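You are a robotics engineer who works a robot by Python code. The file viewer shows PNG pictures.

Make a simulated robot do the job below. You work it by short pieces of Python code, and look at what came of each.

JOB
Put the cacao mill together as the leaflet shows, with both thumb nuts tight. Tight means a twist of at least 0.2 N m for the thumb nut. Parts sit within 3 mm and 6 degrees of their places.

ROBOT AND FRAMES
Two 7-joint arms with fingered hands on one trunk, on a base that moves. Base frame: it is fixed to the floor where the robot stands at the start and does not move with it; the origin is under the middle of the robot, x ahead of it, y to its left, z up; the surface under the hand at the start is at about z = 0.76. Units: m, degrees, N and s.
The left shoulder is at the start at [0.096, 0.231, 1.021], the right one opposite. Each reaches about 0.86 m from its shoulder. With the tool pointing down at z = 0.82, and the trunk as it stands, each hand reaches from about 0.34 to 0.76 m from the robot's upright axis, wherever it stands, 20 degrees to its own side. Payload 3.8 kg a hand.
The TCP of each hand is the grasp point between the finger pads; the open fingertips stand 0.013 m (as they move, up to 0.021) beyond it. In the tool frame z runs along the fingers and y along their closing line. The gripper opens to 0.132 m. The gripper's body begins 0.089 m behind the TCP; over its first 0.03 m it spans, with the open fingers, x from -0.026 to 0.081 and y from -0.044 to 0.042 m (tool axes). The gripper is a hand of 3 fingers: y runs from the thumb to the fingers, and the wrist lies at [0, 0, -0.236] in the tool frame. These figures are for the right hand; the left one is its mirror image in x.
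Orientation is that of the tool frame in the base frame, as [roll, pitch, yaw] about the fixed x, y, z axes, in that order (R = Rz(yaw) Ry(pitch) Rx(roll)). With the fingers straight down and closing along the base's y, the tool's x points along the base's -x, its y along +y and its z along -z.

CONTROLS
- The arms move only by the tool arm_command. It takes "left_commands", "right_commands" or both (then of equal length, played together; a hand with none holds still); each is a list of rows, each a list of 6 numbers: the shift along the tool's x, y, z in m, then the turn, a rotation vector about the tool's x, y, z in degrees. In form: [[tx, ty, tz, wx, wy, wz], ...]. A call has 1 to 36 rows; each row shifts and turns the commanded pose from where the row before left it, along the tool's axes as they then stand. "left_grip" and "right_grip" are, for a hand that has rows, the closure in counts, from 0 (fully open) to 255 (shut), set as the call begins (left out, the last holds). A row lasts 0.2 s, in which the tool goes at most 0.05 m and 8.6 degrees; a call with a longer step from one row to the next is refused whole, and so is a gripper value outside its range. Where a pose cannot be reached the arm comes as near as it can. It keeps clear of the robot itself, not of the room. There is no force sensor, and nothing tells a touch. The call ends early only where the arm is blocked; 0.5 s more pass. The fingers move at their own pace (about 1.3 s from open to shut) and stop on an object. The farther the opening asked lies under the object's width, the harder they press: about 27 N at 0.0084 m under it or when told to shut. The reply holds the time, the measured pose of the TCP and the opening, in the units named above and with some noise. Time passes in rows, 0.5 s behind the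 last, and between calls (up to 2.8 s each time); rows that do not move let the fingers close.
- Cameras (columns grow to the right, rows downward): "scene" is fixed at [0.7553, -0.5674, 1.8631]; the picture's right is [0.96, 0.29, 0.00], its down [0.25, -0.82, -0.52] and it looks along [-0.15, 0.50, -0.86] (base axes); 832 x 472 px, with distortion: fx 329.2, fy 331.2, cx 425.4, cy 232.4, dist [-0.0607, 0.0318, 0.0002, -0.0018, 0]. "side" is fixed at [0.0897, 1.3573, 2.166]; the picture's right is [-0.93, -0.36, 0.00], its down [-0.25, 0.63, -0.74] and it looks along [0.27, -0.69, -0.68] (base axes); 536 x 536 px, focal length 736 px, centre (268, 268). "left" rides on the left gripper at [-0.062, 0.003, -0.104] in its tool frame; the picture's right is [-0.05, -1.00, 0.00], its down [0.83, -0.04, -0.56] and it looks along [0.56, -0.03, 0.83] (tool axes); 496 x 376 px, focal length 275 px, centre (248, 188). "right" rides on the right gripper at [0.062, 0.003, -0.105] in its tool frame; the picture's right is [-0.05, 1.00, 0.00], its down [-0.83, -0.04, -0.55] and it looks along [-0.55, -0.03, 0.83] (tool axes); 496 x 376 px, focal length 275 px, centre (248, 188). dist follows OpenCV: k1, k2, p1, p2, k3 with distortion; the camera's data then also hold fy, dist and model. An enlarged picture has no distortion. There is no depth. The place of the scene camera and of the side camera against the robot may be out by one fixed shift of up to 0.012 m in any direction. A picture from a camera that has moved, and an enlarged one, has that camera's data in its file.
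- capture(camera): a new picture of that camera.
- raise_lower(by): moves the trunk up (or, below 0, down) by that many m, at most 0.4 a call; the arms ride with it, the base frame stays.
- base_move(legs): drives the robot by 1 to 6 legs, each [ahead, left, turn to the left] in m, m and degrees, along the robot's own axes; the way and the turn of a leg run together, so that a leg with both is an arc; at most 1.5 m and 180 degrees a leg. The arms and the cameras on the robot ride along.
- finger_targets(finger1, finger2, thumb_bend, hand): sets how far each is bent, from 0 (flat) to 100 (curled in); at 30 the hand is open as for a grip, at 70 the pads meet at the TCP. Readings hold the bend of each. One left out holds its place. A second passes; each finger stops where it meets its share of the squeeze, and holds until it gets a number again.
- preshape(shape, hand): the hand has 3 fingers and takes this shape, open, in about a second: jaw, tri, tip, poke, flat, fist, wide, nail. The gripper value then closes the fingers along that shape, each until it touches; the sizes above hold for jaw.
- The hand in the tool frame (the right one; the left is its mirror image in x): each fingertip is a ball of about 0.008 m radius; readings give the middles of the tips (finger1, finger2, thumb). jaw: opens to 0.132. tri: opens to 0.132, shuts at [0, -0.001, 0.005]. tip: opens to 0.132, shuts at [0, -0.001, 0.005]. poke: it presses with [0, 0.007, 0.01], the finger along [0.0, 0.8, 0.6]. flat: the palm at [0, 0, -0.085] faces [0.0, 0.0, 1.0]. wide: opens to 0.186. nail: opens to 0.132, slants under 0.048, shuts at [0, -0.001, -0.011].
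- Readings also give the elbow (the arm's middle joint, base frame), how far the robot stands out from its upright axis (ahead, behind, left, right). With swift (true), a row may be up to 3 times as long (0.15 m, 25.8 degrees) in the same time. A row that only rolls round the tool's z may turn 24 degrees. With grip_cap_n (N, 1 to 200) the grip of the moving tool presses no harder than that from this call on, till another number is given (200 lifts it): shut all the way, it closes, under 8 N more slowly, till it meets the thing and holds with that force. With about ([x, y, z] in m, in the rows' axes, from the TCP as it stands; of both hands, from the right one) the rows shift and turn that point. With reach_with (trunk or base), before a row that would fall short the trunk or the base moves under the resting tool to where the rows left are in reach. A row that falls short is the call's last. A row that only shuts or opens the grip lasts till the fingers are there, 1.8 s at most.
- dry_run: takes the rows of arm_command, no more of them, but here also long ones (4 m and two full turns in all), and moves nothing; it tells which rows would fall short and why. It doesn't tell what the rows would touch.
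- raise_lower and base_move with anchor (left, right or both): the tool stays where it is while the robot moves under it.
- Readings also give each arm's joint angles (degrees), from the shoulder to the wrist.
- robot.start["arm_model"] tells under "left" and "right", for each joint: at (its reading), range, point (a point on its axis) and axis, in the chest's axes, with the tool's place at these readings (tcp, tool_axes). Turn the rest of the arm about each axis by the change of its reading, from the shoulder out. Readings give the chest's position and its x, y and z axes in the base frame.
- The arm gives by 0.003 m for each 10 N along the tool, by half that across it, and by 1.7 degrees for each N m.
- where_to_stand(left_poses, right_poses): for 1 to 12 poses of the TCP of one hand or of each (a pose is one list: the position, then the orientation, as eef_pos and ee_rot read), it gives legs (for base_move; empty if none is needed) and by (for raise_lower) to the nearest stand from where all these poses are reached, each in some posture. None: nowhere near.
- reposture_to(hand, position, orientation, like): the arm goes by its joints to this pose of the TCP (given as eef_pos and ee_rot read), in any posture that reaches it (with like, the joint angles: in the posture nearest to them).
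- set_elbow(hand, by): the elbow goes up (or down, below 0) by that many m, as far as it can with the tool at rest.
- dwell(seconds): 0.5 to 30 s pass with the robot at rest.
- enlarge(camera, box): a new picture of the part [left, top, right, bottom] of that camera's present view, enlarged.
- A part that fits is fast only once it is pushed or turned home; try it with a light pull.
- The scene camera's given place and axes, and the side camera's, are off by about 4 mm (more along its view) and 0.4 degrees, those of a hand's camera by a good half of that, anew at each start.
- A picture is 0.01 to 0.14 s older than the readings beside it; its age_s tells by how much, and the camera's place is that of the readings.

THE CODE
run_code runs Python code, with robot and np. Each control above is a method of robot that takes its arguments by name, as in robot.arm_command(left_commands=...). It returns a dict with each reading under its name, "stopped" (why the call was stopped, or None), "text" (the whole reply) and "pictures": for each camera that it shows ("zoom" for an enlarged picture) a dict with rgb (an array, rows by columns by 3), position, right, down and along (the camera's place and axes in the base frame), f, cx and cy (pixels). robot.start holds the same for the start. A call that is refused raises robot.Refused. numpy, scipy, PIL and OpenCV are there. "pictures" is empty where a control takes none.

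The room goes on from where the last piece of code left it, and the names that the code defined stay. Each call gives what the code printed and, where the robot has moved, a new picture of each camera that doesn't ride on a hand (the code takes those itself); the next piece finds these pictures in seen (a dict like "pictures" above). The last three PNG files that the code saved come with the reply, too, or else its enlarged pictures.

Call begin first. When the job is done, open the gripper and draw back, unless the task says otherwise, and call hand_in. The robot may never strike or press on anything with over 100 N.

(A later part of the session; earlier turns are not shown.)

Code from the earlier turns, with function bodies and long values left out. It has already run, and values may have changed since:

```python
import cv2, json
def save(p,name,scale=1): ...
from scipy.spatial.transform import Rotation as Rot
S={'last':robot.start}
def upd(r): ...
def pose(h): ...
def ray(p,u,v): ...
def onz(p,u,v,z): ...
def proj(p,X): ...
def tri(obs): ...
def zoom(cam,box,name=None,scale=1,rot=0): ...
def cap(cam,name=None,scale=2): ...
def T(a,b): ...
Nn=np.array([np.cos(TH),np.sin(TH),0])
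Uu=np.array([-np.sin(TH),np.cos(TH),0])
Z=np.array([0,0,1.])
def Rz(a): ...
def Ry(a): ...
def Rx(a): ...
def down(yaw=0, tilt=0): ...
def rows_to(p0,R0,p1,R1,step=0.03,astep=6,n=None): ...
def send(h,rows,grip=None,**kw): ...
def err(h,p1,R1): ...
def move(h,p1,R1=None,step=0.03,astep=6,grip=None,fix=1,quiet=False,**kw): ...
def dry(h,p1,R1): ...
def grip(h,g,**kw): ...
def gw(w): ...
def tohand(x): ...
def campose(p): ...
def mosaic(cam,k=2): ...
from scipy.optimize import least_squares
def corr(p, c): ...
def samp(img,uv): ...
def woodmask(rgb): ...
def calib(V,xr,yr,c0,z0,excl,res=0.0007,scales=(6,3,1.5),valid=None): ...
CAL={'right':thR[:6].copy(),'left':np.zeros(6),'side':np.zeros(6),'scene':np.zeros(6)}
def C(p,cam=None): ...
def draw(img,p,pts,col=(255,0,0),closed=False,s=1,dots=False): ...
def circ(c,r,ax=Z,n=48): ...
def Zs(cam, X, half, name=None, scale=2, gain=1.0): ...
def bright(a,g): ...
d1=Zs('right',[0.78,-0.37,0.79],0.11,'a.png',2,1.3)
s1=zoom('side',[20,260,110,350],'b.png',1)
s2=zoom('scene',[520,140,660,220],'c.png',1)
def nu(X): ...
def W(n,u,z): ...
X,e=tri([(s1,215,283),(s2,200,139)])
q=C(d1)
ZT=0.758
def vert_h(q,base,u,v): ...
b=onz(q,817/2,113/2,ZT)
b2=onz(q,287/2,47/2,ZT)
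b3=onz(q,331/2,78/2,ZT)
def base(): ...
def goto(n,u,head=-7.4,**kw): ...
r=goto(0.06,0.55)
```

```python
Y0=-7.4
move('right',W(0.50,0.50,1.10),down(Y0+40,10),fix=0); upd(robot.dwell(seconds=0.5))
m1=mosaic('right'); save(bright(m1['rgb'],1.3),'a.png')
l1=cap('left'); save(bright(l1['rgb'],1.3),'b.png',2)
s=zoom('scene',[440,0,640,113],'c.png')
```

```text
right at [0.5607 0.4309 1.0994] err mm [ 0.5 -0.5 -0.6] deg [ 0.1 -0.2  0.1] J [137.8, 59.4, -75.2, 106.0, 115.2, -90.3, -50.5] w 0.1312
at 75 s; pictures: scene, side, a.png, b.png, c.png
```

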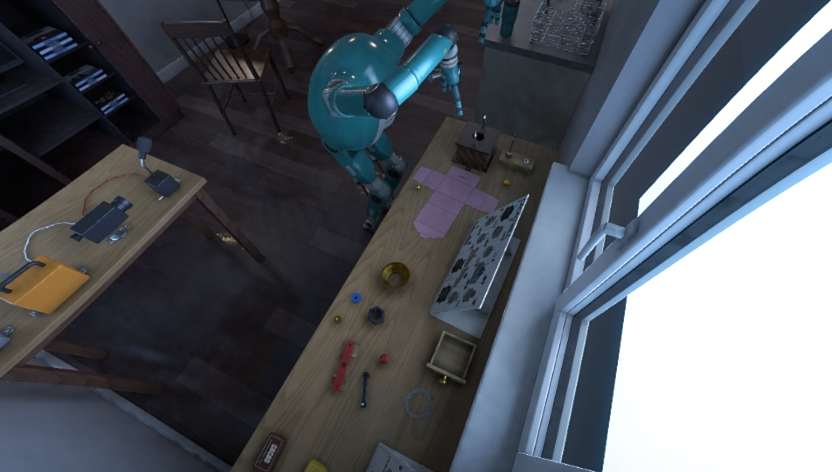

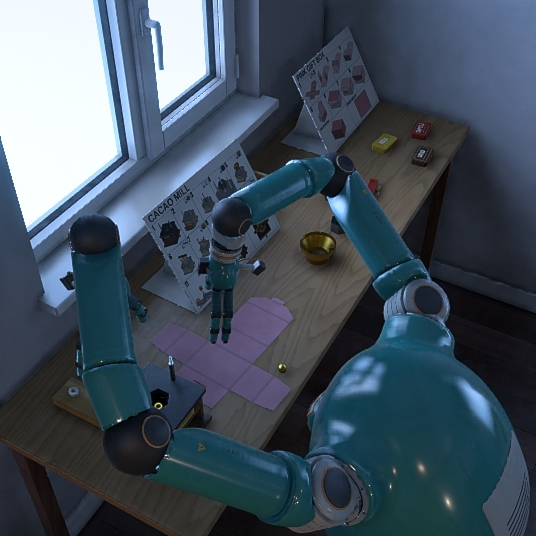

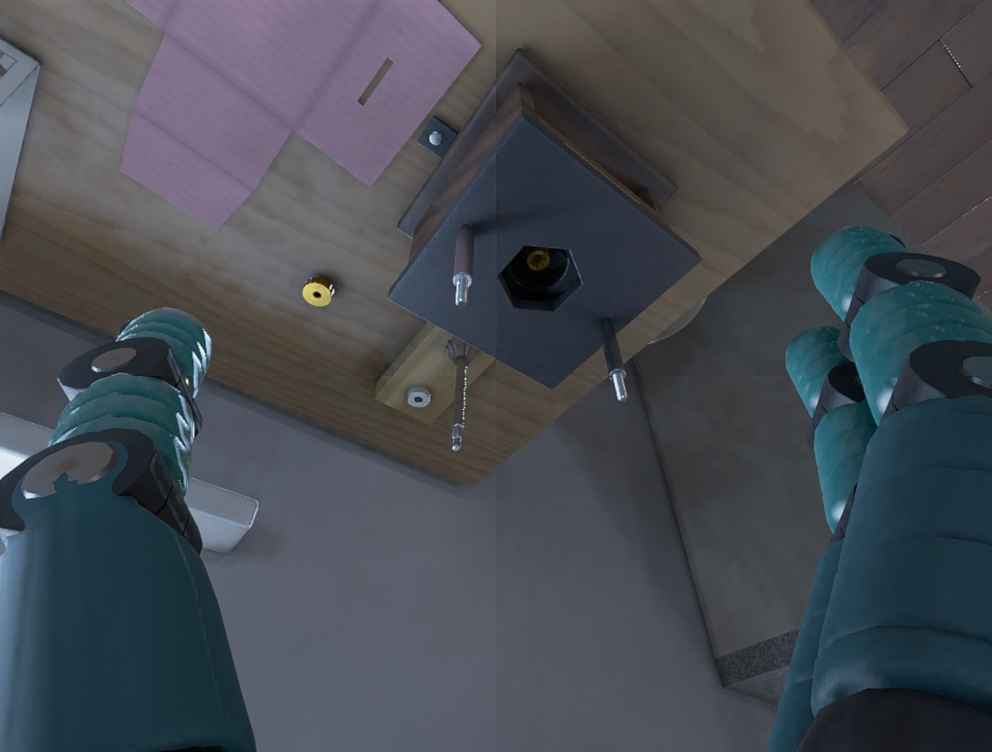

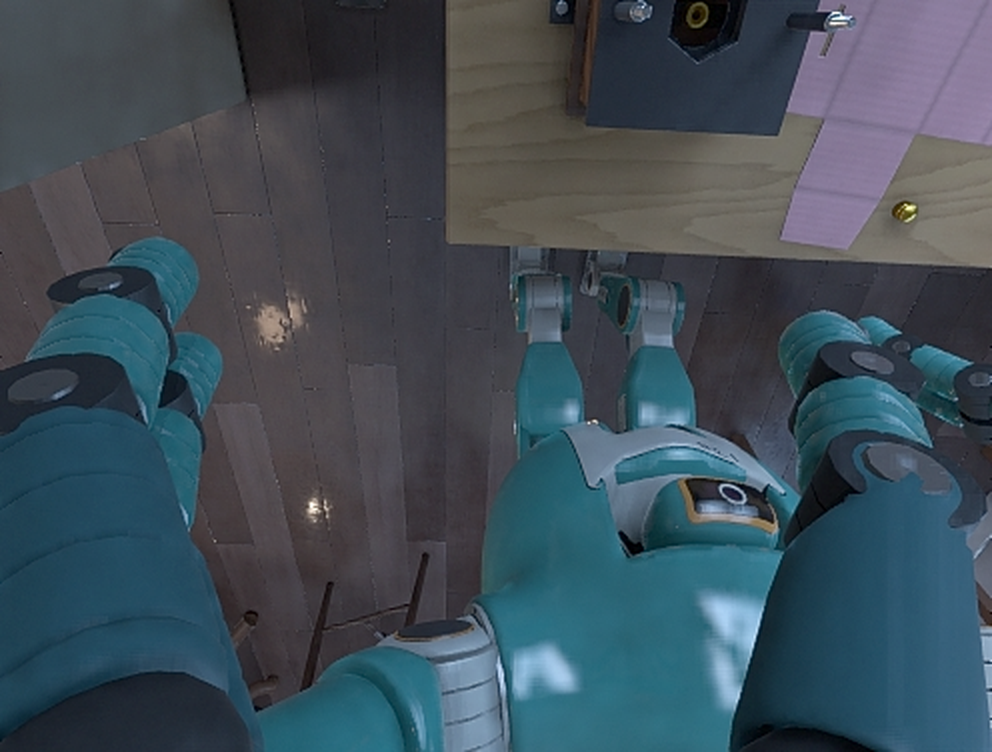

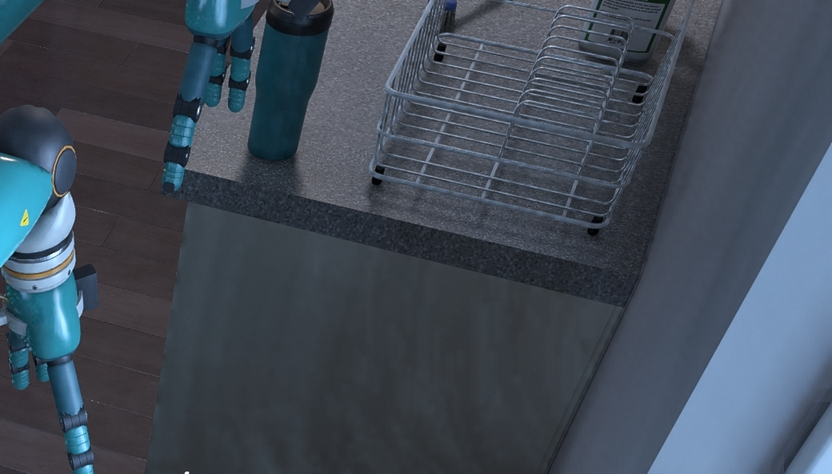

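```python
print('cabinet foot',nu(onz(l1,247/2,100/2,0)))
X,e=tri([(C(m1),718,657),(s,622,305)]); print('cab top back',nu(X),e)
MC=np.array([0.667,0.529,0.868])
MV=[]
move('right',W(0.575,0.60,1.07),down(Y0,-12),fix=0); upd(robot.dwell(seconds=0.5))
MV.append(Zs('right',MC,0.125,'a.png',2,1.4))
move('right',W(0.60,0.53,1.03),down(Y0+70,0),fix=0); upd(robot.dwell(seconds=0.5))
MV.append(Zs('right',MC+[0,0,0.01],0.125,'b.png',2,1.4))
move('right',W(0.45,0.58,1.05),down(Y0,0),fix=0)
move('right',W(0.43,0.60,0.86),down(Y0,15),fix=0); upd(robot.dwell(seconds=0.5))
MV.append(Zs('right',W(0.52,0.611,0.82),0.115,'c.png',2,1.6))
```

```text
cabinet foot [0.3965 1.2952 0.    ]
cab top back [0.968  1.2902 0.8726] [0.0018226215890263984, 0.0018226215890267277]
right at [0.6479 0.5212 1.0693] err mm [ 0.4  0.3 -0.7] deg [0.  0.2 0.1] J [137.6, 24.2, -85.4, 48.2, 124.3, -105.9, -33.5] w 0.1312
right at [0.6628 0.4473 1.0317] err mm [-0.5 -1.   1.7] deg [-0.2 -0.2  0. ] J [129.3, 40.6, -79.9, 75.3, 108.6, -95.8, -96.4] w 0.1312
right at [0.5213 0.5179 1.0498] err mm [ 0.3  0.7 -0.2] deg [-0.1  0.  -0.4] J [143.4, 42.3, -84.8, 101.5, 121.9, -85.6, -1.9] w 0.1312
right at [0.5056 0.543  0.859 ] err mm [ 1.9  3.4 -1. ] deg [-0.1  0.3  0.1] J [136.4, 28.3, -101.4, 118.9, 86.5, -65.2, 29.2] w 0.1312
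at 86 s; pictures: scene, side, a.png, b.png, c.png
```

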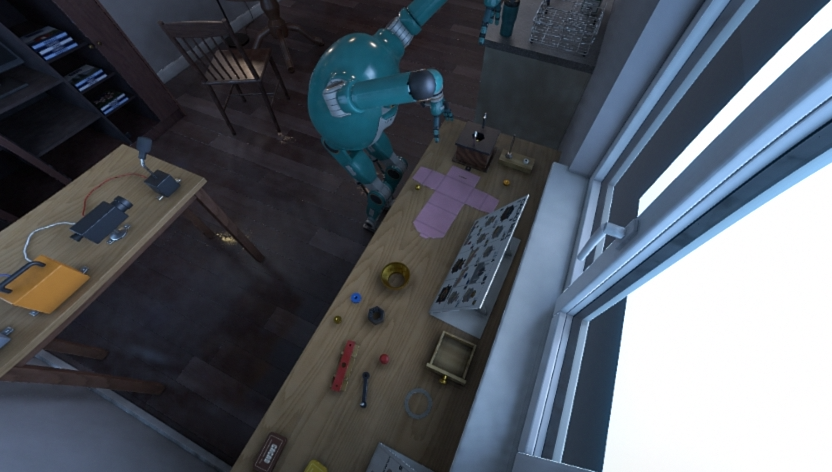

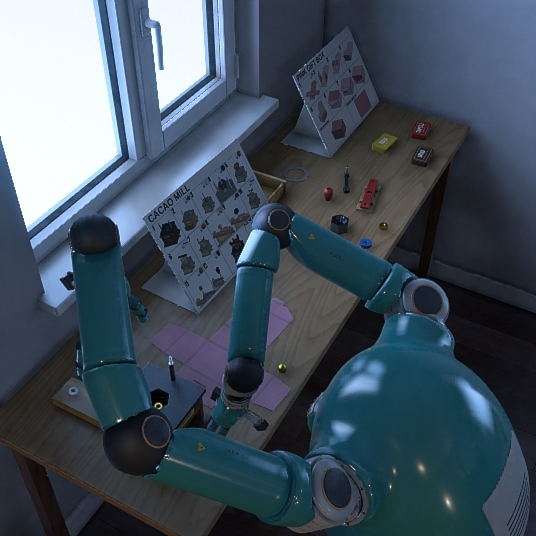

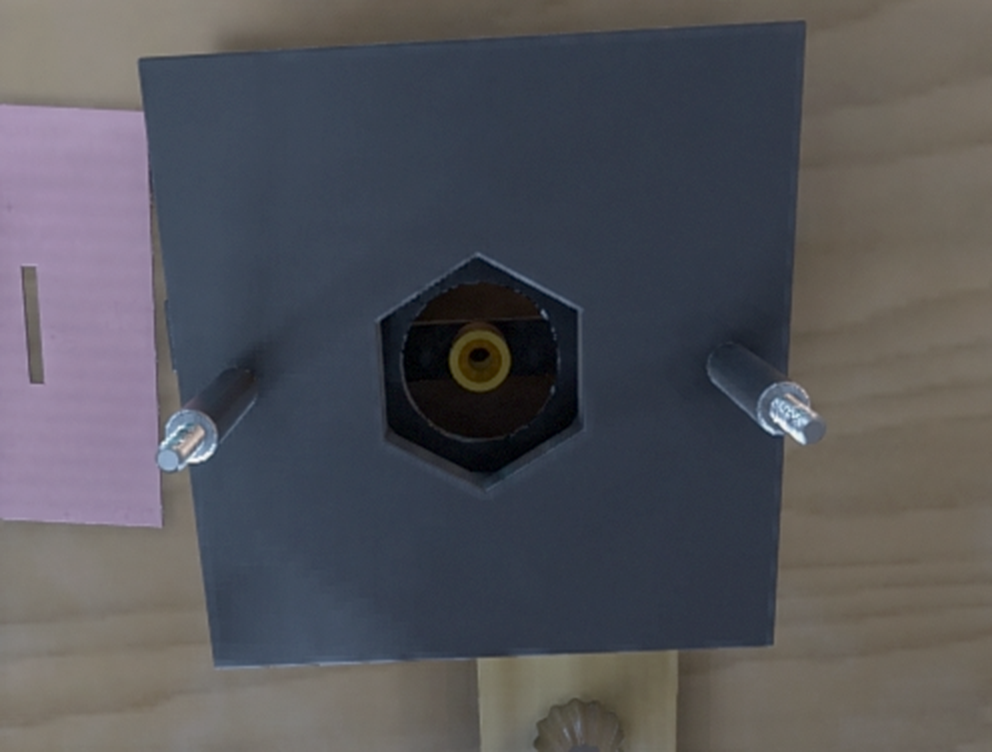

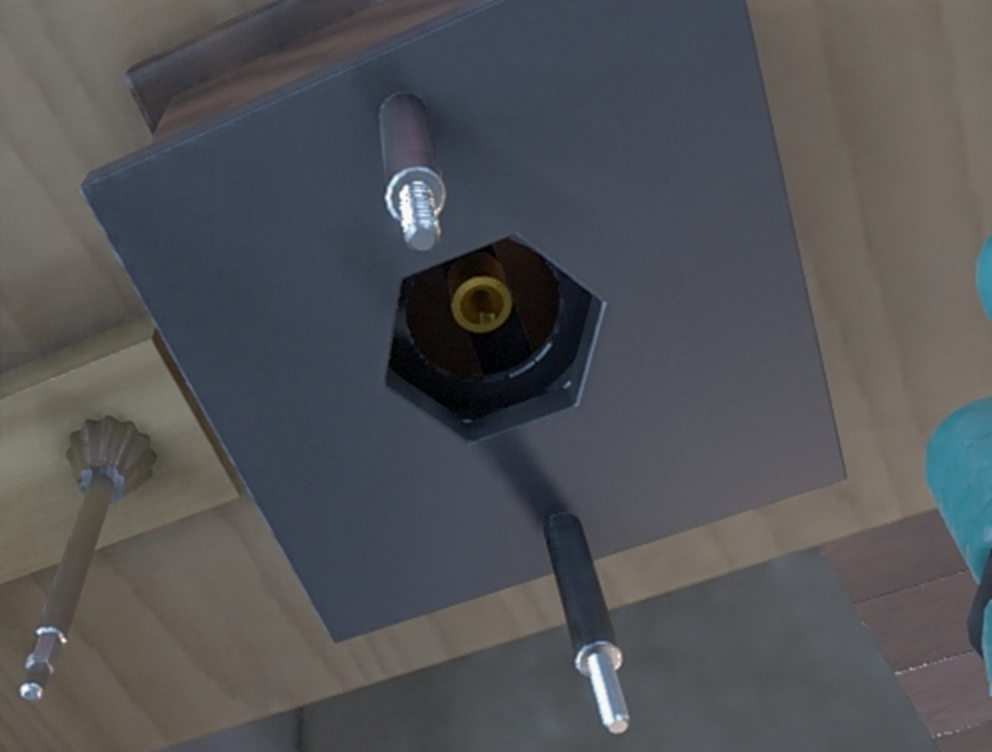

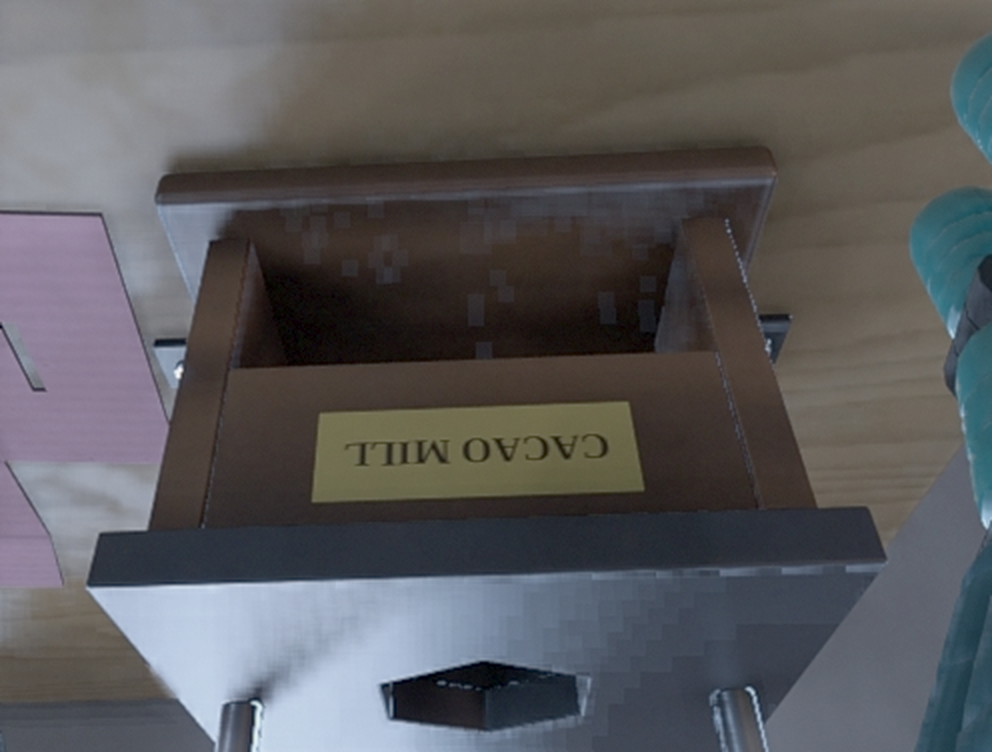

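```python
A_,B_,C_=[C(v) for v in MV]; M1=C(m1)
def TT(n,obs):
    X,e=tri([(p,u/s,v/s) for p,u,v,s in obs]); print(n,nu(X),np.round(np.array(e)*1000,2)); return X
FR=TT('FR',[(A_,139,59,2),(C_,87,586,2),(M1,524,120,1)])
FL=TT('FL',[(A_,806,22,2),(C_,887,561,2),(M1,700,261,1)])
BR=TT('BR',[(A_,215,667,2),(B_,82,188,2),(M1,388,298,1)])
BL=TT('BL',[(A_,773,645,2),(B_,335,642,2),(M1,553,389,1)])
TT('FL2',[(A_,806,22,2),(B_,846,478,2)])
sR=TT('studR',[(A_,168,460,2),(B_,423,240,2)])
sL=TT('studL',[(A_,814,432,2),(B_,617,724,2)])
TT('shoulderR',[(A_,191,436,2),(B_,415,194,2)])
TT('shoulderL',[(A_,784,409,2),(B_,599,658,2)])
TT('bearing',[(A_,480,361,2),(B_,482,304,2)])
TT('hexF',[(A_,477,253,2),(B_,606,303,2)])
TT('hexB',[(A_,487,497,2),(B_,385,383,2)])
TT('shafttop',[(B_,31,692,2),(M1,456,447,1)])
print('centre',nu((FR+FL+BR+BL)/4))
def onplane(p,u,v,P0,nrm):
    o,d=ray(p,u,v); return o+d*((P0-o)@nrm)/(d@nrm)
for n,u,v in [('base front bottom R',160,178),('base front bottom L',770,147)]: print(n,nu(onz(C_,u/2,v/2,ZT)))
for z in [0.768,0.770]:
  for n,u,v in [('base top R',156,203),('base top L',777,173),('open R',247,238),('open L',684,219),('wall R',210,241),('wall L',727,217)]: print(z,n,nu(onz(C_,u/2,v/2,z)))
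for nn in [0.519,0.521]:
  for n,u,v in [('open top R',233,369),('open top L',717,351),('plate under',150,531)]: print(nn,n,nu(onplane(C_,u/2,v/2,Nn*nn,Nn)))
```

```text
FR [0.5164 0.5301 0.8693] [0.24 1.71 1.5 ]
FL [0.5169 0.6833 0.8679] [0.52 0.3  0.66]
BR [0.6691 0.5301 0.8693] [0.57 0.5  0.35]
BL [0.6689 0.6837 0.8693] [0.47 0.13 0.56]
FL2 [0.516  0.6828 0.8693] [0.49 0.49]
studR [0.5924 0.5443 0.9458] [0.37 0.37]
studL [0.5923 0.6694 0.9463] [0.39 0.39]
shoulderR [0.5927 0.544  0.9229] [0.5 0.5]
shoulderL [0.5923 0.6689 0.9245] [0.4 0.4]
bearing [0.5928 0.6065 0.8443] [0.46 0.46]
hexF [0.5627 0.6065 0.8695] [0.42 0.42]
hexB [0.623  0.6067 0.869 ] [1.36 1.36]
shafttop [0.7396 0.6382 0.9065] [0.21 0.21]
centre [0.5928 0.6068 0.869 ]
base front bottom R [0.5101 0.5228 0.758 ]
base front bottom L [0.5083 0.6864 0.758 ]
0.768 base top R [0.5098 0.5238 0.768 ]
0.768 base top L [0.5084 0.6857 0.768 ]
0.768 open R [0.5245 0.545  0.768 ]
0.768 open L [0.524  0.6644 0.768 ]
0.768 wall R [0.5251 0.5346 0.768 ]
0.768 wall L [0.5239 0.6759 0.768 ]
0.77 base top R [0.5079 0.5248 0.77  ]
0.77 base top L [0.5065 0.6848 0.77  ]
0.77 open R [0.5225 0.5457 0.77  ]
0.77 open L [0.5219 0.6637 0.77  ]
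0.77 wall R [0.5231 0.5354 0.77  ]
0.77 wall L [0.5218 0.6751 0.77  ]
0.519 open top R [0.519  0.5492 0.8159]
0.519 open top L [0.519  0.6624 0.8156]
0.519 plate under [0.519  0.5376 0.8562]
0.521 open top R [0.521  0.5485 0.8145]
0.521 open top L [0.521  0.663  0.8142]
0.521 plate under [0.521  0.5368 0.8552]
at 86 s; pictures: none, as the robot has not moved
```

```python
move('right',W(0.43,0.58,1.02),down(Y0,0),fix=0)
move('right',W(0.48,0.30,1.10),down(Y0,0),fix=0)
VL=[]
for (n,u,z),yaw,tilt in [((0.52,0.76,1.10),45,0),((0.48,0.78,0.98),90,0),((0.47,0.76,0.95),135,-10),((0.50,0.72,1.02),180,15),((0.55,0.78,0.98),60,15),((0.55,0.80,0.98),90,-20),((0.593,0.77,0.97),90,-41)]:
    r=move('left',W(n,u,z),down(Y0+yaw,tilt),fix=0); upd(robot.dwell(seconds=0.7))
    VL.append(mosaic('left'))
save(np.vstack([np.hstack([cv2.resize(VL[i*3+j]['rgb'],(496,376),interpolation=cv2.INTER_AREA) for j in range(3)]) for i in range(2)]),'a.png')
save(bright(VL[-1]['rgb'],1.3),'b.png')
```

```text
right at [0.4973 0.5185 1.0203] err mm [-3.8 -1.3  0.3] deg [ 0.2 -0.3  0.3] J [141.6, 42.9, -85.4, 108.8, 119.4, -81.1, 2.6] w 0.1312
right at [0.5129 0.2336 1.0978] err mm [-1.7 -2.1 -2.2] deg [ 0.3  0.1 -0.2] J [139.5, 86.6, -83.6, 110.7, 121.1, -102.0, -33.2] w 0.1312
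left at [0.6152 0.687  1.1003] err mm [1.6 0.3 0.3] deg [ 0.1 -0.2  0.1] J [150.9, 75.9, -101.0, 101.6, -56.6, 94.7, 8.4] w 0.1314
left at [0.5774 0.7104 0.9797] err mm [ 0.9 -1.3 -0.3] deg [-0.1 -0.1  0.2] J [146.3, 83.9, -111.0, 122.1, -66.0, 78.0, 59.7] w 0.1314
left at [0.5612 0.6944 0.9494] err mm [-2.8  1.3 -0.6] deg [0.3 0.2 0. ] J [145.7, 88.8, -114.7, 132.4, -74.8, 64.9, 110.4] w 0.1314
left at [0.589 0.65  1.021] err mm [0.4 0.4 1. ] deg [-0.  -0.1 -0.1] J [150.2, 65.1, -116.4, 99.7, -44.3, 85.9, 139.5] w 0.1314
left at [0.6462 0.7017 0.9786] err mm [ 0.3 -1.  -1.4] deg [ 0.2  0.2 -0. ] J [140.5, 71.9, -105.6, 112.6, -78.1, 85.2, 34.0] w 0.1314
left at [0.6489 0.723  0.981 ] err mm [0.4 0.5 1. ] deg [-0.1 -0.2  0.1] J [129.9, 89.3, -101.2, 104.3, -54.8, 71.5, 35.0] w 0.1314
left at [0.6876 0.6875 0.9712] err mm [0.4 0.3 1.2] deg [-0.1  0.1 -0.2] J [116.7, 85.5, -96.1, 91.9, -34.6, 63.8, 15.4] w 0.1314
at 111 s; pictures: scene, side, a.png, b.png
```

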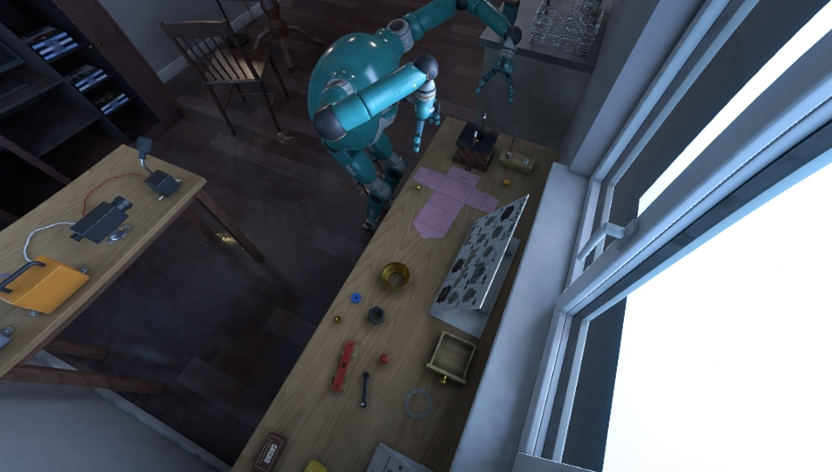

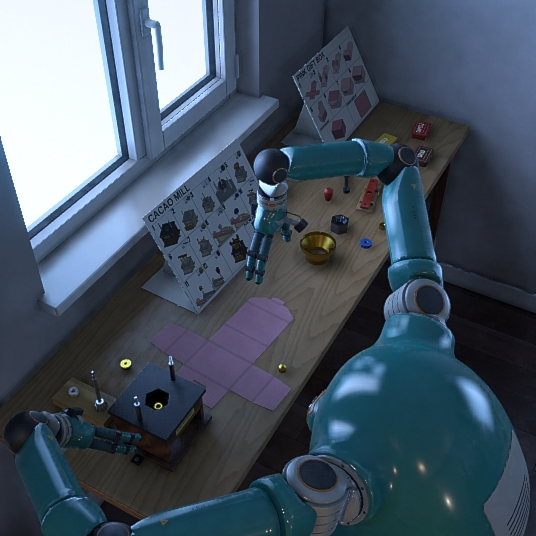

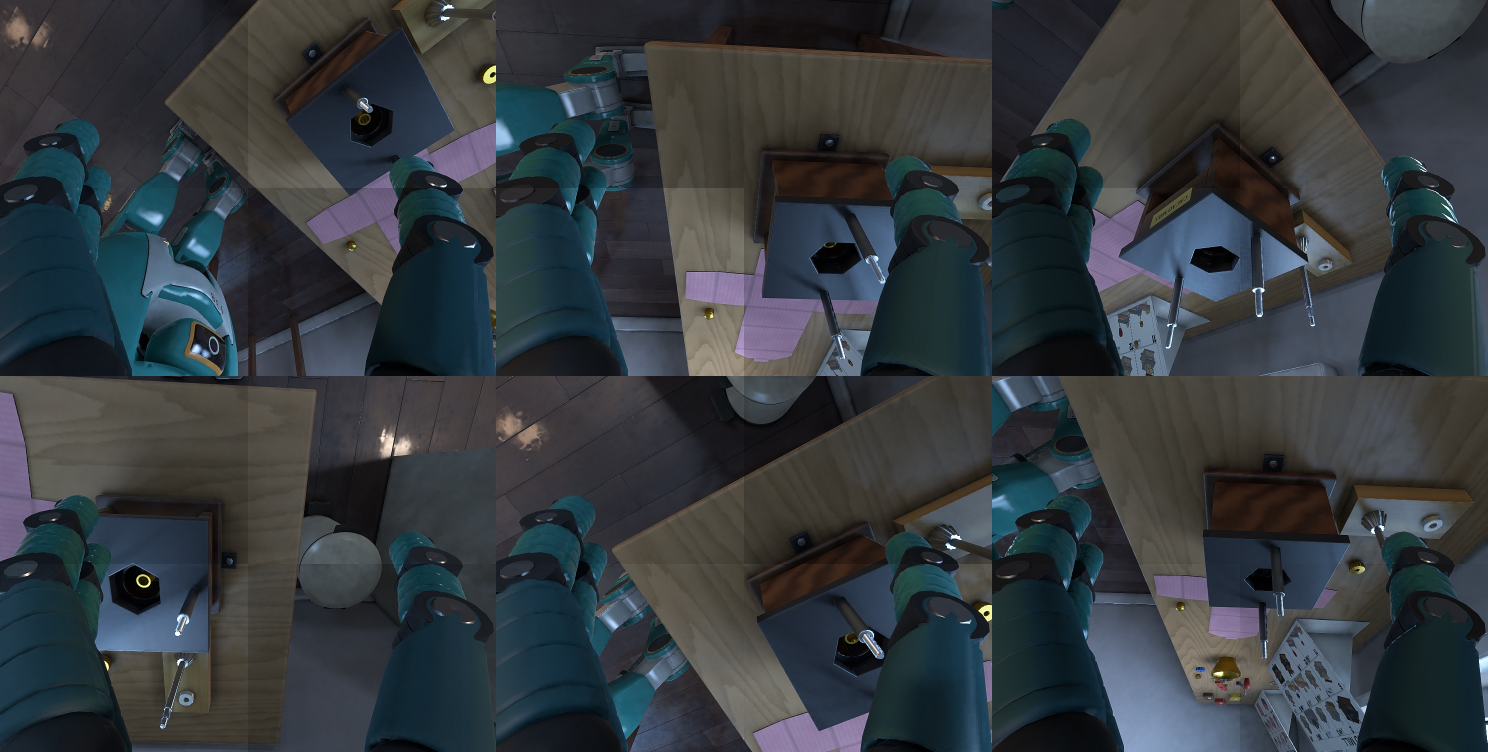

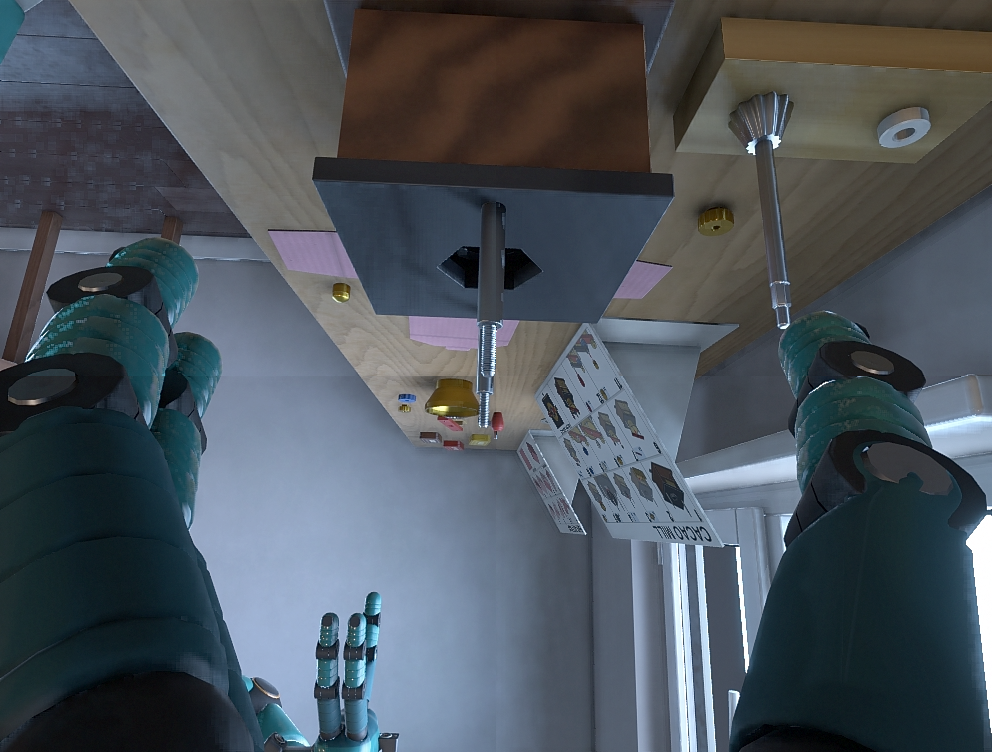

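```python
def woodmask(rgb):
    g=cv2.GaussianBlur(rgb,(0,0),1.5).astype(np.float32)+1
    r,gg,b=g[...,0],g[...,1],g[...,2]
    m=(r/gg>0.98)&(r/gg<1.25)&(gg/b>1.05)&(gg/b<1.6)&(r>45)
    H,W_=m.shape; m[H//2-2:H//2+2]=0; m[:,W_//2-2:W_//2+2]=0
    return cv2.erode(m.astype(np.uint8),np.ones((9,9),np.uint8),borderValue=0).astype(np.float32)
def val(X,Y):
    n=X*Nn[0]+Y*Nn[1];u=X*Uu[0]+Y*Uu[1]
    return (n>0.385)&(u<0.79)&(u>0.52)&((n<0.50)|(u>0.70))&(n<0.72)
thL=calib(VL[:6],(0.44,0.82),(0.45,0.76),np.zeros(6),0.758,[],valid=val,scales=(6,3,1.5))
CAL['left']=thL[:6].copy()
MN,MU,MZ=0.5927,0.6067,0.869
def M(a,b,z): return W(MN+a,MU+b,z)
def mill_overlay(img,q,s=1):
    draw(img,q,[M(-.076,-.076,MZ),M(.076,-.076,MZ),M(.076,.076,MZ),M(-.076,.076,MZ)],(255,255,0),True,s)
    draw(img,q,[M(.030*np.cos(a),.030*np.sin(a),MZ) for a in np.radians(np.arange(0,360,60))],(255,255,0),True,s)
    for b in(-.0625,.0625):
        draw(img,q,circ(M(0,b,0.946),0.002),(255,0,0),True,s); draw(img,q,circ(M(0,b,0.924),0.005),(255,0,0),True,s)
def crop(img,q,X,hw,s=1):
    u,v=(proj(q,X)*s).astype(int); P=cv2.copyMakeBorder(img,hw,hw,hw,hw,cv2.BORDER_CONSTANT); u=np.clip(u,0,img.shape[1]);v=np.clip(v,0,img.shape[0]); return P[v:v+2*hw,u:u+2*hw]
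ims=[]
for v in [VL[0],VL[1],VL[2],VL[3],VL[5],VL[6]]:
    img=bright(v['rgb'],1.5).copy(); mill_overlay(img,C(v)); ims.append(crop(img,C(v),M(0,0,0.885),210))
save(np.vstack([np.hstack(ims[:3]),np.hstack(ims[3:])]),'a.png')
```

```text
6 [ 1.06 -3.25 -0.65] [-0.6   -0.086 -0.108] 0.759 rel res 0.26 69396
3 [ 0.77 -3.43 -0.87] [-0.624 -0.071  0.01 ] 0.7586 rel res 0.244 87729
1.5 [ 0.44 -3.97 -0.54] [-0.663 -0.067  0.08 ] 0.7581 rel res 0.32 96621
at 111 s; pictures: a.png
```

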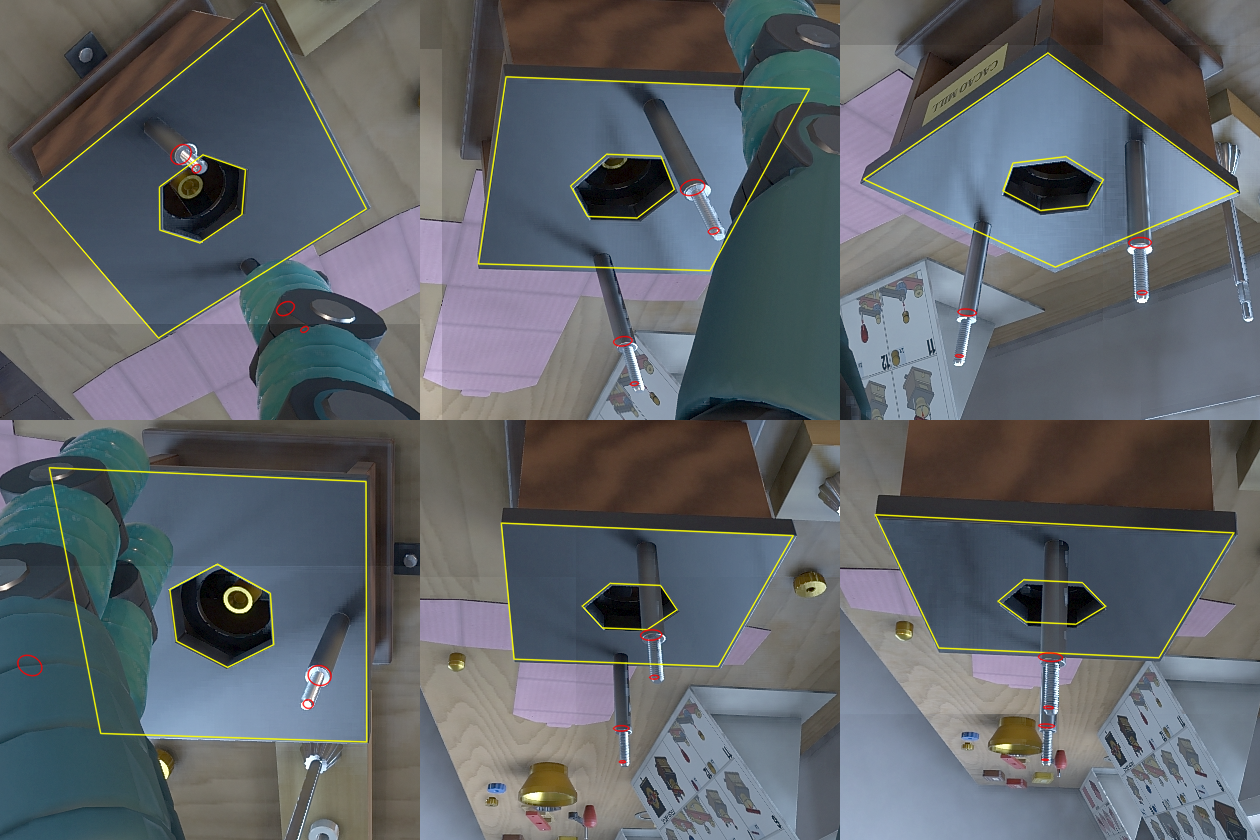

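```python
def seg(a,b,n=20,m=0.06):
    t=np.linspace(m,1-m,n)[:,None]; return np.array(a)*(1-t)+np.array(b)*t
def arc(c,r,ax=Z,a0=0,a1=360,n=40,ref=None):
    ax=np.array(ax,float)/np.linalg.norm(ax); ref=Nn if ref is None else np.array(ref,float); a=ref-ax*(ref@ax); a/=np.linalg.norm(a); b=np.cross(ax,a)
    t=np.radians(np.linspace(a0,a1,n)); return np.array(c)+r*(np.outer(np.cos(t),a)+np.outer(np.sin(t),b))
def sil(q,a,b,r,n=12,m=0.06):
    a=np.array(a);b=np.array(b); ax=(b-a)/np.linalg.norm(b-a); v=q['position']-a; v=v-ax*(v@ax); d=np.linalg.norm(v); v/=d; w=np.cross(ax,v); c=r/d; s=np.sqrt(1-c*c)
    return [seg(a+r*(c*v+k*s*w),b+r*(c*v+k*s*w),n,m) for k in(1,-1)]
def prep(v):
    if '_f' not in v: v['_f']=cv2.GaussianBlur(np.sqrt(v['rgb'].astype(np.float32)+4)*12,(0,0),0.7)
    return v['_f']
def tealmask(v):
    if '_t' not in v:
        g=cv2.GaussianBlur(v['rgb'],(0,0),1.5).astype(np.float32)+2
        m=((g[...,1]/g[...,0]>1.5)&(g[...,2]/g[...,1]<1.45)).astype(np.uint8)
        m=cv2.morphologyEx(m,cv2.MORPH_OPEN,np.ones((5,5),np.uint8))
        v['_t']=cv2.dilate(m,np.ones((7,7),np.uint8)).astype(np.float32)
    return v['_t']
def match(v,q,cs,k,thr=2.0,teal=True):
    img=prep(v); H,W_=img.shape[:2]; P=[];N=[];OK=[]
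    for c in cs:
        uv=proj(q,c); t=np.gradient(uv,axis=0); t/=np.linalg.norm(t,axis=1,keepdims=True)+1e-9; nr=np.stack([-t[:,1],t[:,0]],1)
        s=np.arange(-k-1,k+1.01,0.5); pr=0
        for o in(-1.5,0,1.5): pr=pr+samp(img,uv[:,None]+nr[:,None]*s[None,:,None]+t[:,None]*o)/3
        g=np.linalg.norm(pr[:,2:]-pr[:,:-2],axis=2); ss=s[1:-1]
        gw_=g*np.exp(-0.5*(ss/(k*0.9))**2); i=np.clip(gw_.argmax(1),1,len(ss)-2); ar=np.arange(len(i))
        a,b,c_=g[ar,i-1],g[ar,i],g[ar,i+1]; off=np.clip(0.5*(a-c_)/(a-2*b+c_-1e-9),-1,1)*0.5
        p=uv+nr*(ss[i]+off)[:,None]
        ok=(b>thr)&(np.abs(ss[i])<k-0.4)&(uv[:,0]>k+3)&(uv[:,0]<W_-k-3)&(uv[:,1]>k+3)&(uv[:,1]<H-k-3)&((c-q['position'])@q['along']>0.02)
        if teal: ok&=samp(tealmask(v),uv[:,None])[:,0]<0.1
        P.append(p);N.append(nr);OK.append(ok)
    return np.vstack(P),np.vstack(N),np.concatenate(OK)
def fit(views,model,th0,ks=(10,6,3,2),sc=None,prior=None,verbose=True,thr=2.0,teal=True):
    th=np.array(th0,float); th0=th.copy(); sc=np.full(len(th),1e-3) if sc is None else np.array(sc,float)
    for k in ks:
        ms=[match(v,*model(th,i,v),k,thr,teal) for i,v in enumerate(views)]
        def res(x,split=False):
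            t=x*sc; out=[]
            for i,(v,(P,N,OK)) in enumerate(zip(views,ms)):
                q,cs=model(t,i,v); out.append(((proj(q,np.vstack(cs))-P)*N).sum(1)[OK])
            if split: return out
            if prior is not None: out.append((t-th0)/np.array(prior))
            return np.concatenate(out)
        th=least_squares(res,th/sc,loss='cauchy',f_scale=max(0.5,k/5),diff_step=None,max_nfev=40).x*sc
    if verbose: print('fit: n',[len(o) for o in res(th/sc,True)],'med px',[round(float(np.median(np.abs(o))),2) if len(o) else None for o in res(th/sc,True)])
    return th
def show(views,model,th,name='a.png',s=2,gain=1.4,hw=None,cols=2):
    ims=[]
    for i,v in enumerate(views):
        q,cs=model(th,i,v); img=cv2.resize(bright(v['rgb'],gain),None,fx=s,fy=s,interpolation=cv2.INTER_CUBIC)
        for c in cs:
            for a in proj(q,c)*s-0.5:
                if np.abs(a).max()<5000: cv2.circle(img,tuple(np.round(a*16).astype(int)),14,(255,255,0),-1,cv2.LINE_AA,4)
        if hw: img=crop(img,q,np.vstack(cs).mean(0),hw,s)
        ims.append(img)
    h=max(i.shape[0] for i in ims);w=max(i.shape[1] for i in ims)
    ims=[cv2.copyMakeBorder(i,0,h-i.shape[0],0,w-i.shape[1],cv2.BORDER_CONSTANT) for i in ims]
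    cols=min(cols,len(ims))
    while len(ims)%cols: ims.append(np.zeros_like(ims[0]))
    save(np.vstack([np.hstack(ims[j:j+cols]) for j in range(0,len(ims),cols)]),name)
def millcurves(q,g,posts=True):
    n,u,z,yaw,hw,pu,pr,zs,zt=g; R=Rz(np.degrees(yaw)); c=W(n,u,z); a=R@Nn;b=R@Uu
    cn=[c+hw*(i*a+j*b) for i,j in[(-1,-1),(1,-1),(1,1),(-1,1)]]; cs=[]
    for i in range(4):
        p0,p1=cn[i],cn[(i+1)%4]; out=((p0+p1)/2-c)/hw
        cs.append(seg(p0,p1,24))
    if posts:
      for j in(-1,1):
        pb=c+j*pu*b; cs+=sil(q,pb+Z*0.004,pb+Z*(zs-0.003),pr,10)
    return cs
g0=np.array([MN,MU,MZ,0,0.0765,0.0625,0.005,0.055,0.077])
AV=[m1]+MV+VL
def modelJ(th,i,v):
    g=g0.copy(); g[:7]=th[:7]; q=corr(v,th[7:13] if v['cam']=='right' else th[13:19]); return q,millcurves(q,g)
# per-view free pose first, to see how good the readings are
def shiftcam(q,d):
    q=dict(q); R=Rot.from_rotvec(d[3:6]).as_matrix(); c=M(0,0,MZ)
    q['position']=c+R@(q['position']-c)+d[0]*Nn+d[1]*Uu+d[2]*Z
    for k in('right','down','along'): q[k]=R@q[k]
    return q
th=fit(AV,modelJ,np.r_[g0[:7],CAL['right'],CAL['left']],ks=(8,6,4,3),prior=[1]*7+[.001]*3+[.003]*3+[.001]*3+[.003]*3)
print(th[:7]); print(th[7:10]*1000,np.degrees(th[10:13]),th[13:16]*1000,np.degrees(th[16:19]))
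thJ=th.copy(); g1=g0.copy(); g1[:7]=th[:7]
for i,v in enumerate(AV):
    q0=modelJ(thJ,i,v)[0]
    d=fit([v],lambda t,i,v:(lambda q:(q,millcurves(q,g1)))(shiftcam(q0,np.r_[t,0,0,0])),np.zeros(3),ks=(5,3,2),verbose=False)
    print(i,v['cam'],np.round(d*1000,2))
show([AV[i] for i in(1,2,3)],modelJ,thJ,'a.png',s=1.5)
```

```text
fit: n [136, 135, 121, 50, 109, 102, 133, 82, 76, 134, 135] med px [0.4, 0.26, 0.8, 1.14, 0.5, 0.46, 1.36, 0.24, 0.12, 0.71, 0.35]
[ 0.5931  0.6059  0.8707 -0.0016  0.0768  0.0621  0.0053]
[0.1374 0.7902 3.1004] [ 0.0653 -0.581  -0.0548] [ 0.3426 -1.7041 -0.6599] [-0.3519 -0.1156  0.2725]
0 right [-0.32 -0.39  0.86]
1 right [ 0.    0.06 -0.18]
2 right [ 0.16 -0.65 -0.46]
3 right [ 1.34  1.83 -0.49]
4 left [-0.28  0.13  0.99]
5 left [ 0.42 -0.49 -1.4 ]
6 left [-0.13  0.43 -0.88]
7 left [-0.09 -0.07  0.55]
8 left [ 0.01 -0.18 -0.22]
9 left [-0.23  0.44  1.07]
10 left [-0.1  -0.29 -0.21]
at 111 s; pictures: a.png
```

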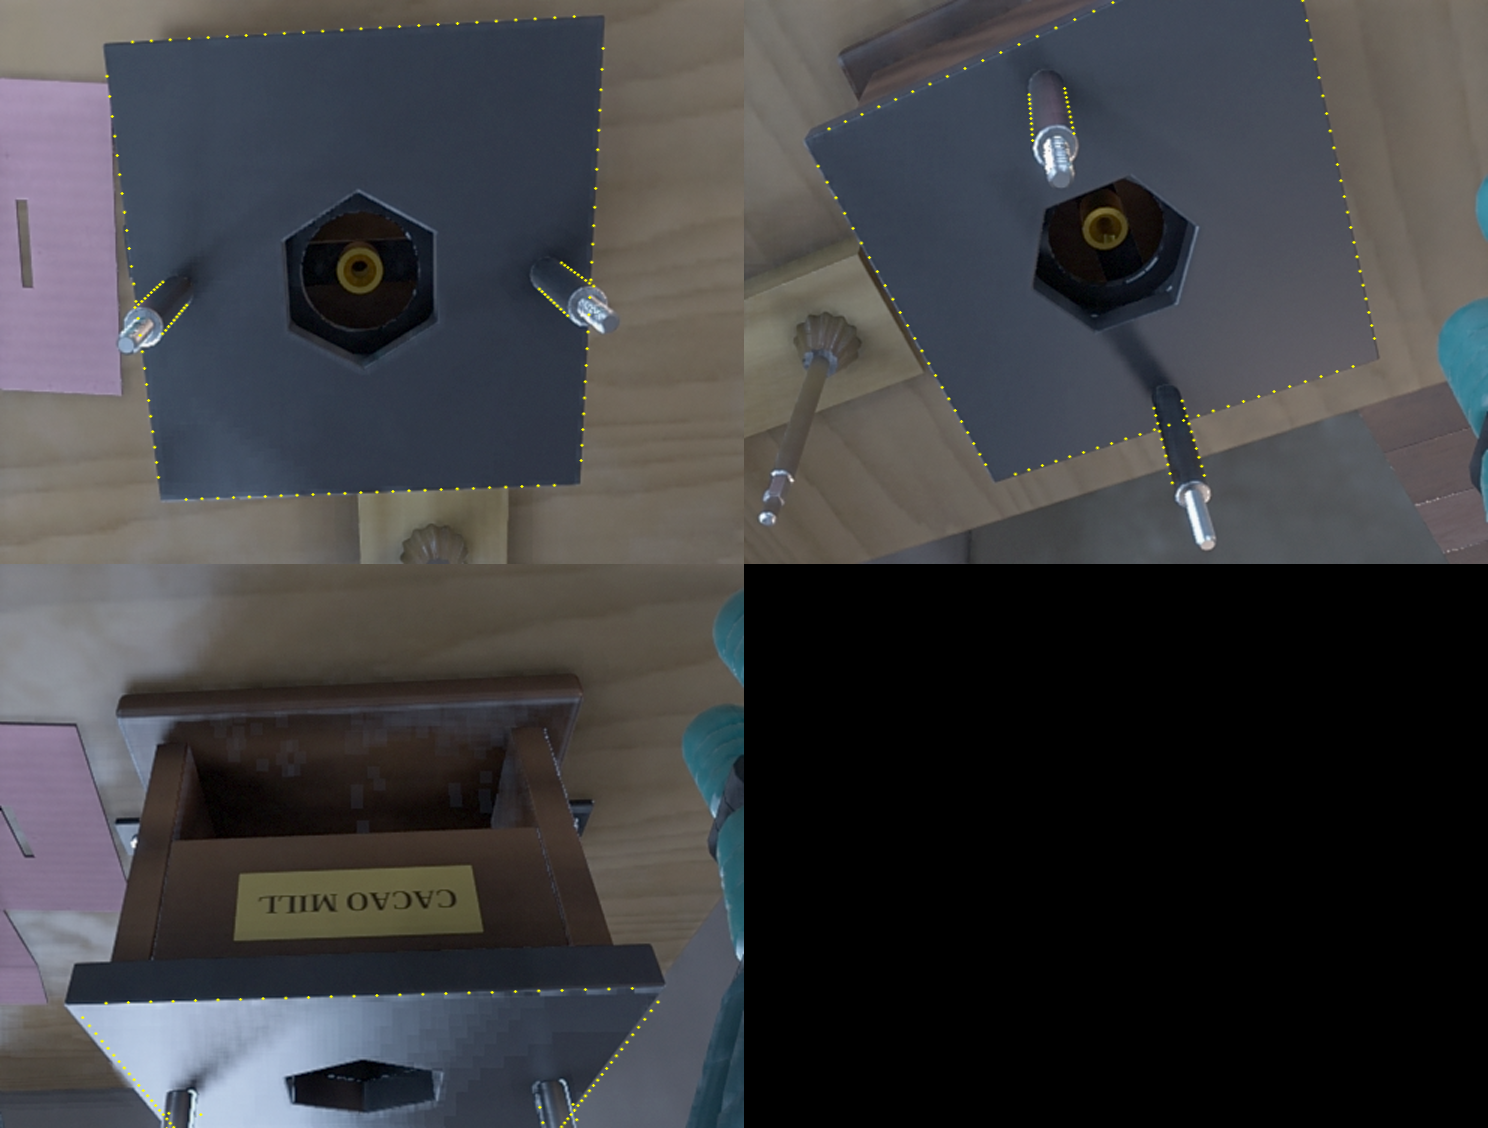

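```python
CAL['right']=thJ[7:13].copy(); CAL['left']=thJ[13:19].copy()
MN,MU,MZ=0.5931,0.6060,0.8707
g1=np.array([MN,MU,MZ,-0.001,0.0768,0.062,0.0053,0.055,0.077])
def rel(h,d=(0,0,0),w=(0,0,0),n=1,grip=None,hold=0,**kw):
    # d: (n,u,z) shift in m, w: rotvec in (n,u,z) degrees; relative to the commanded pose
    p0,R0=pose(h); R1=Rot.from_rotvec(np.radians(W(*w))).as_matrix()@R0
    return send(h,rows_to(p0,R0,p0+W(*d),R1,n=n)+[[0.]*6]*hold,grip,**kw)
def locate(v,full=False,ks=(6,4,2),verbose=False):
    q0=C(v)
    if full: d=fit([v],lambda t,i,v:(lambda q:(q,millcurves(q,g1)))(shiftcam(q0,t)),np.zeros(6),ks=ks,prior=[.002]*3+[.002]*3,verbose=verbose)
    else: d=np.r_[fit([v],lambda t,i,v:(lambda q:(q,millcurves(q,g1)))(shiftcam(q0,np.r_[t,0,0,0])),np.zeros(3),ks=ks,prior=[.003]*3,verbose=verbose),0,0,0]
    return shiftcam(q0,d),d
move('right',W(0.55,0.56,1.08),down(Y0+30,0),fix=0)
ref=None
for d in [(0,0,0),(0,0,0),(.001,0,0),(.001,0,0),(-.001,0,0),(-.001,0,0),(0,.0005,0),(0,.0005,0),(0,-.001,0),(0,0,-.01),(0,0,-.01),(0,0,.02),(.02,0,0),(-.02,0,0),(0,0,0)]:
    r=rel('right',d,hold=2); v=Zs('right',M(0,0,MZ),0.13); q,dd=locate(v)
    a=nu(pose('right')[0]); b=a+dd[:3]
    if ref is None: ref=a
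    print(np.array(d)*1000,'read',np.round((a-ref)*1000,2),'vision',np.round((b-ref)*1000,2),r['right_ee_rot'])
```

```text
right at [0.6201 0.4863 1.0826] err mm [2.6 1.8 2.6] deg [-0.4  0.5  0.2] J [138.8, 39.4, -83.4, 78.1, 117.9, -96.3, -50.8] w 0.1312
[0 0 0] read [0. 0. 0.] vision [ 0.34  0.71 -0.05] [-179.8, -0.4, -157.3]
[0 0 0] read [ 0.11 -0.09  0.  ] vision [ 0.46  0.6  -0.16] [-179.8, -0.4, -157.3]
[1. 0. 0.] read [ 0.01 -0.1   0.  ] vision [ 0.37  0.65 -0.14] [-179.8, -0.4, -157.3]
[1. 0. 0.] read [-0.03 -1.31 -3.  ] vision [-0.08 -0.39 -4.02] [-179.8, -0.5, -157.3]
[-1.  0.  0.] read [-0.31 -2.26 -1.  ] vision [ 0.6  -1.4  -0.58] [-179.8, -0.4, -157.3]
[-1.  0.  0.] read [-2.19 -0.18 -2.6 ] vision [-2.18 -0.4  -3.91] [-179.8, -0.4, -157.3]
[0.  0.5 0. ] read [-1.2  -0.86 -2.5 ] vision [-1.   -0.06 -2.47] [-179.8, -0.4, -157.3]
[0.  0.5 0. ] read [-1.41  0.02 -2.  ] vision [-1.5   0.94 -3.79] [-179.8, -0.4, -157.3]
[ 0. -1.  0.] read [-1.53 -2.22 -2.  ] vision [-1.17 -1.71 -2.86] [-179.8, -0.4, -157.3]
[  0.   0. -10.] read [ -1.29   0.64 -12.8 ] vision [ -0.89   2.04 -11.99] [-179.8, -0.4, -157.3]
[  0.   0. -10.] read [ -2.8   -0.16 -22.4 ] vision [ -2.68   0.92 -23.24] [-179.8, -0.5, -157.3]
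[ 0.  0. 20.] read [-0.58 -0.98 -3.5 ] vision [ 0.43 -1.25 -4.14] [-179.8, -0.5, -157.3]
[20.  0.  0.] read [18.04 -0.68 -1.5 ] vision [18.67 -0.4  -1.2 ] [-179.8, -0.5, -157.3]
[-20.   0.   0.] read [-3.22 -1.63 -1.9 ] vision [-2.91 -0.06 -3.24] [-179.8, -0.4, -157.3]
[0 0 0] read [-2.91 -1.69 -2.1 ] vision [-2.65 -0.18 -3.4 ] [-179.8, -0.4, -157.3]
at 125 s; pictures: scene, side, 247_zoom.png, 250_zoom.png, 253_zoom.png
```

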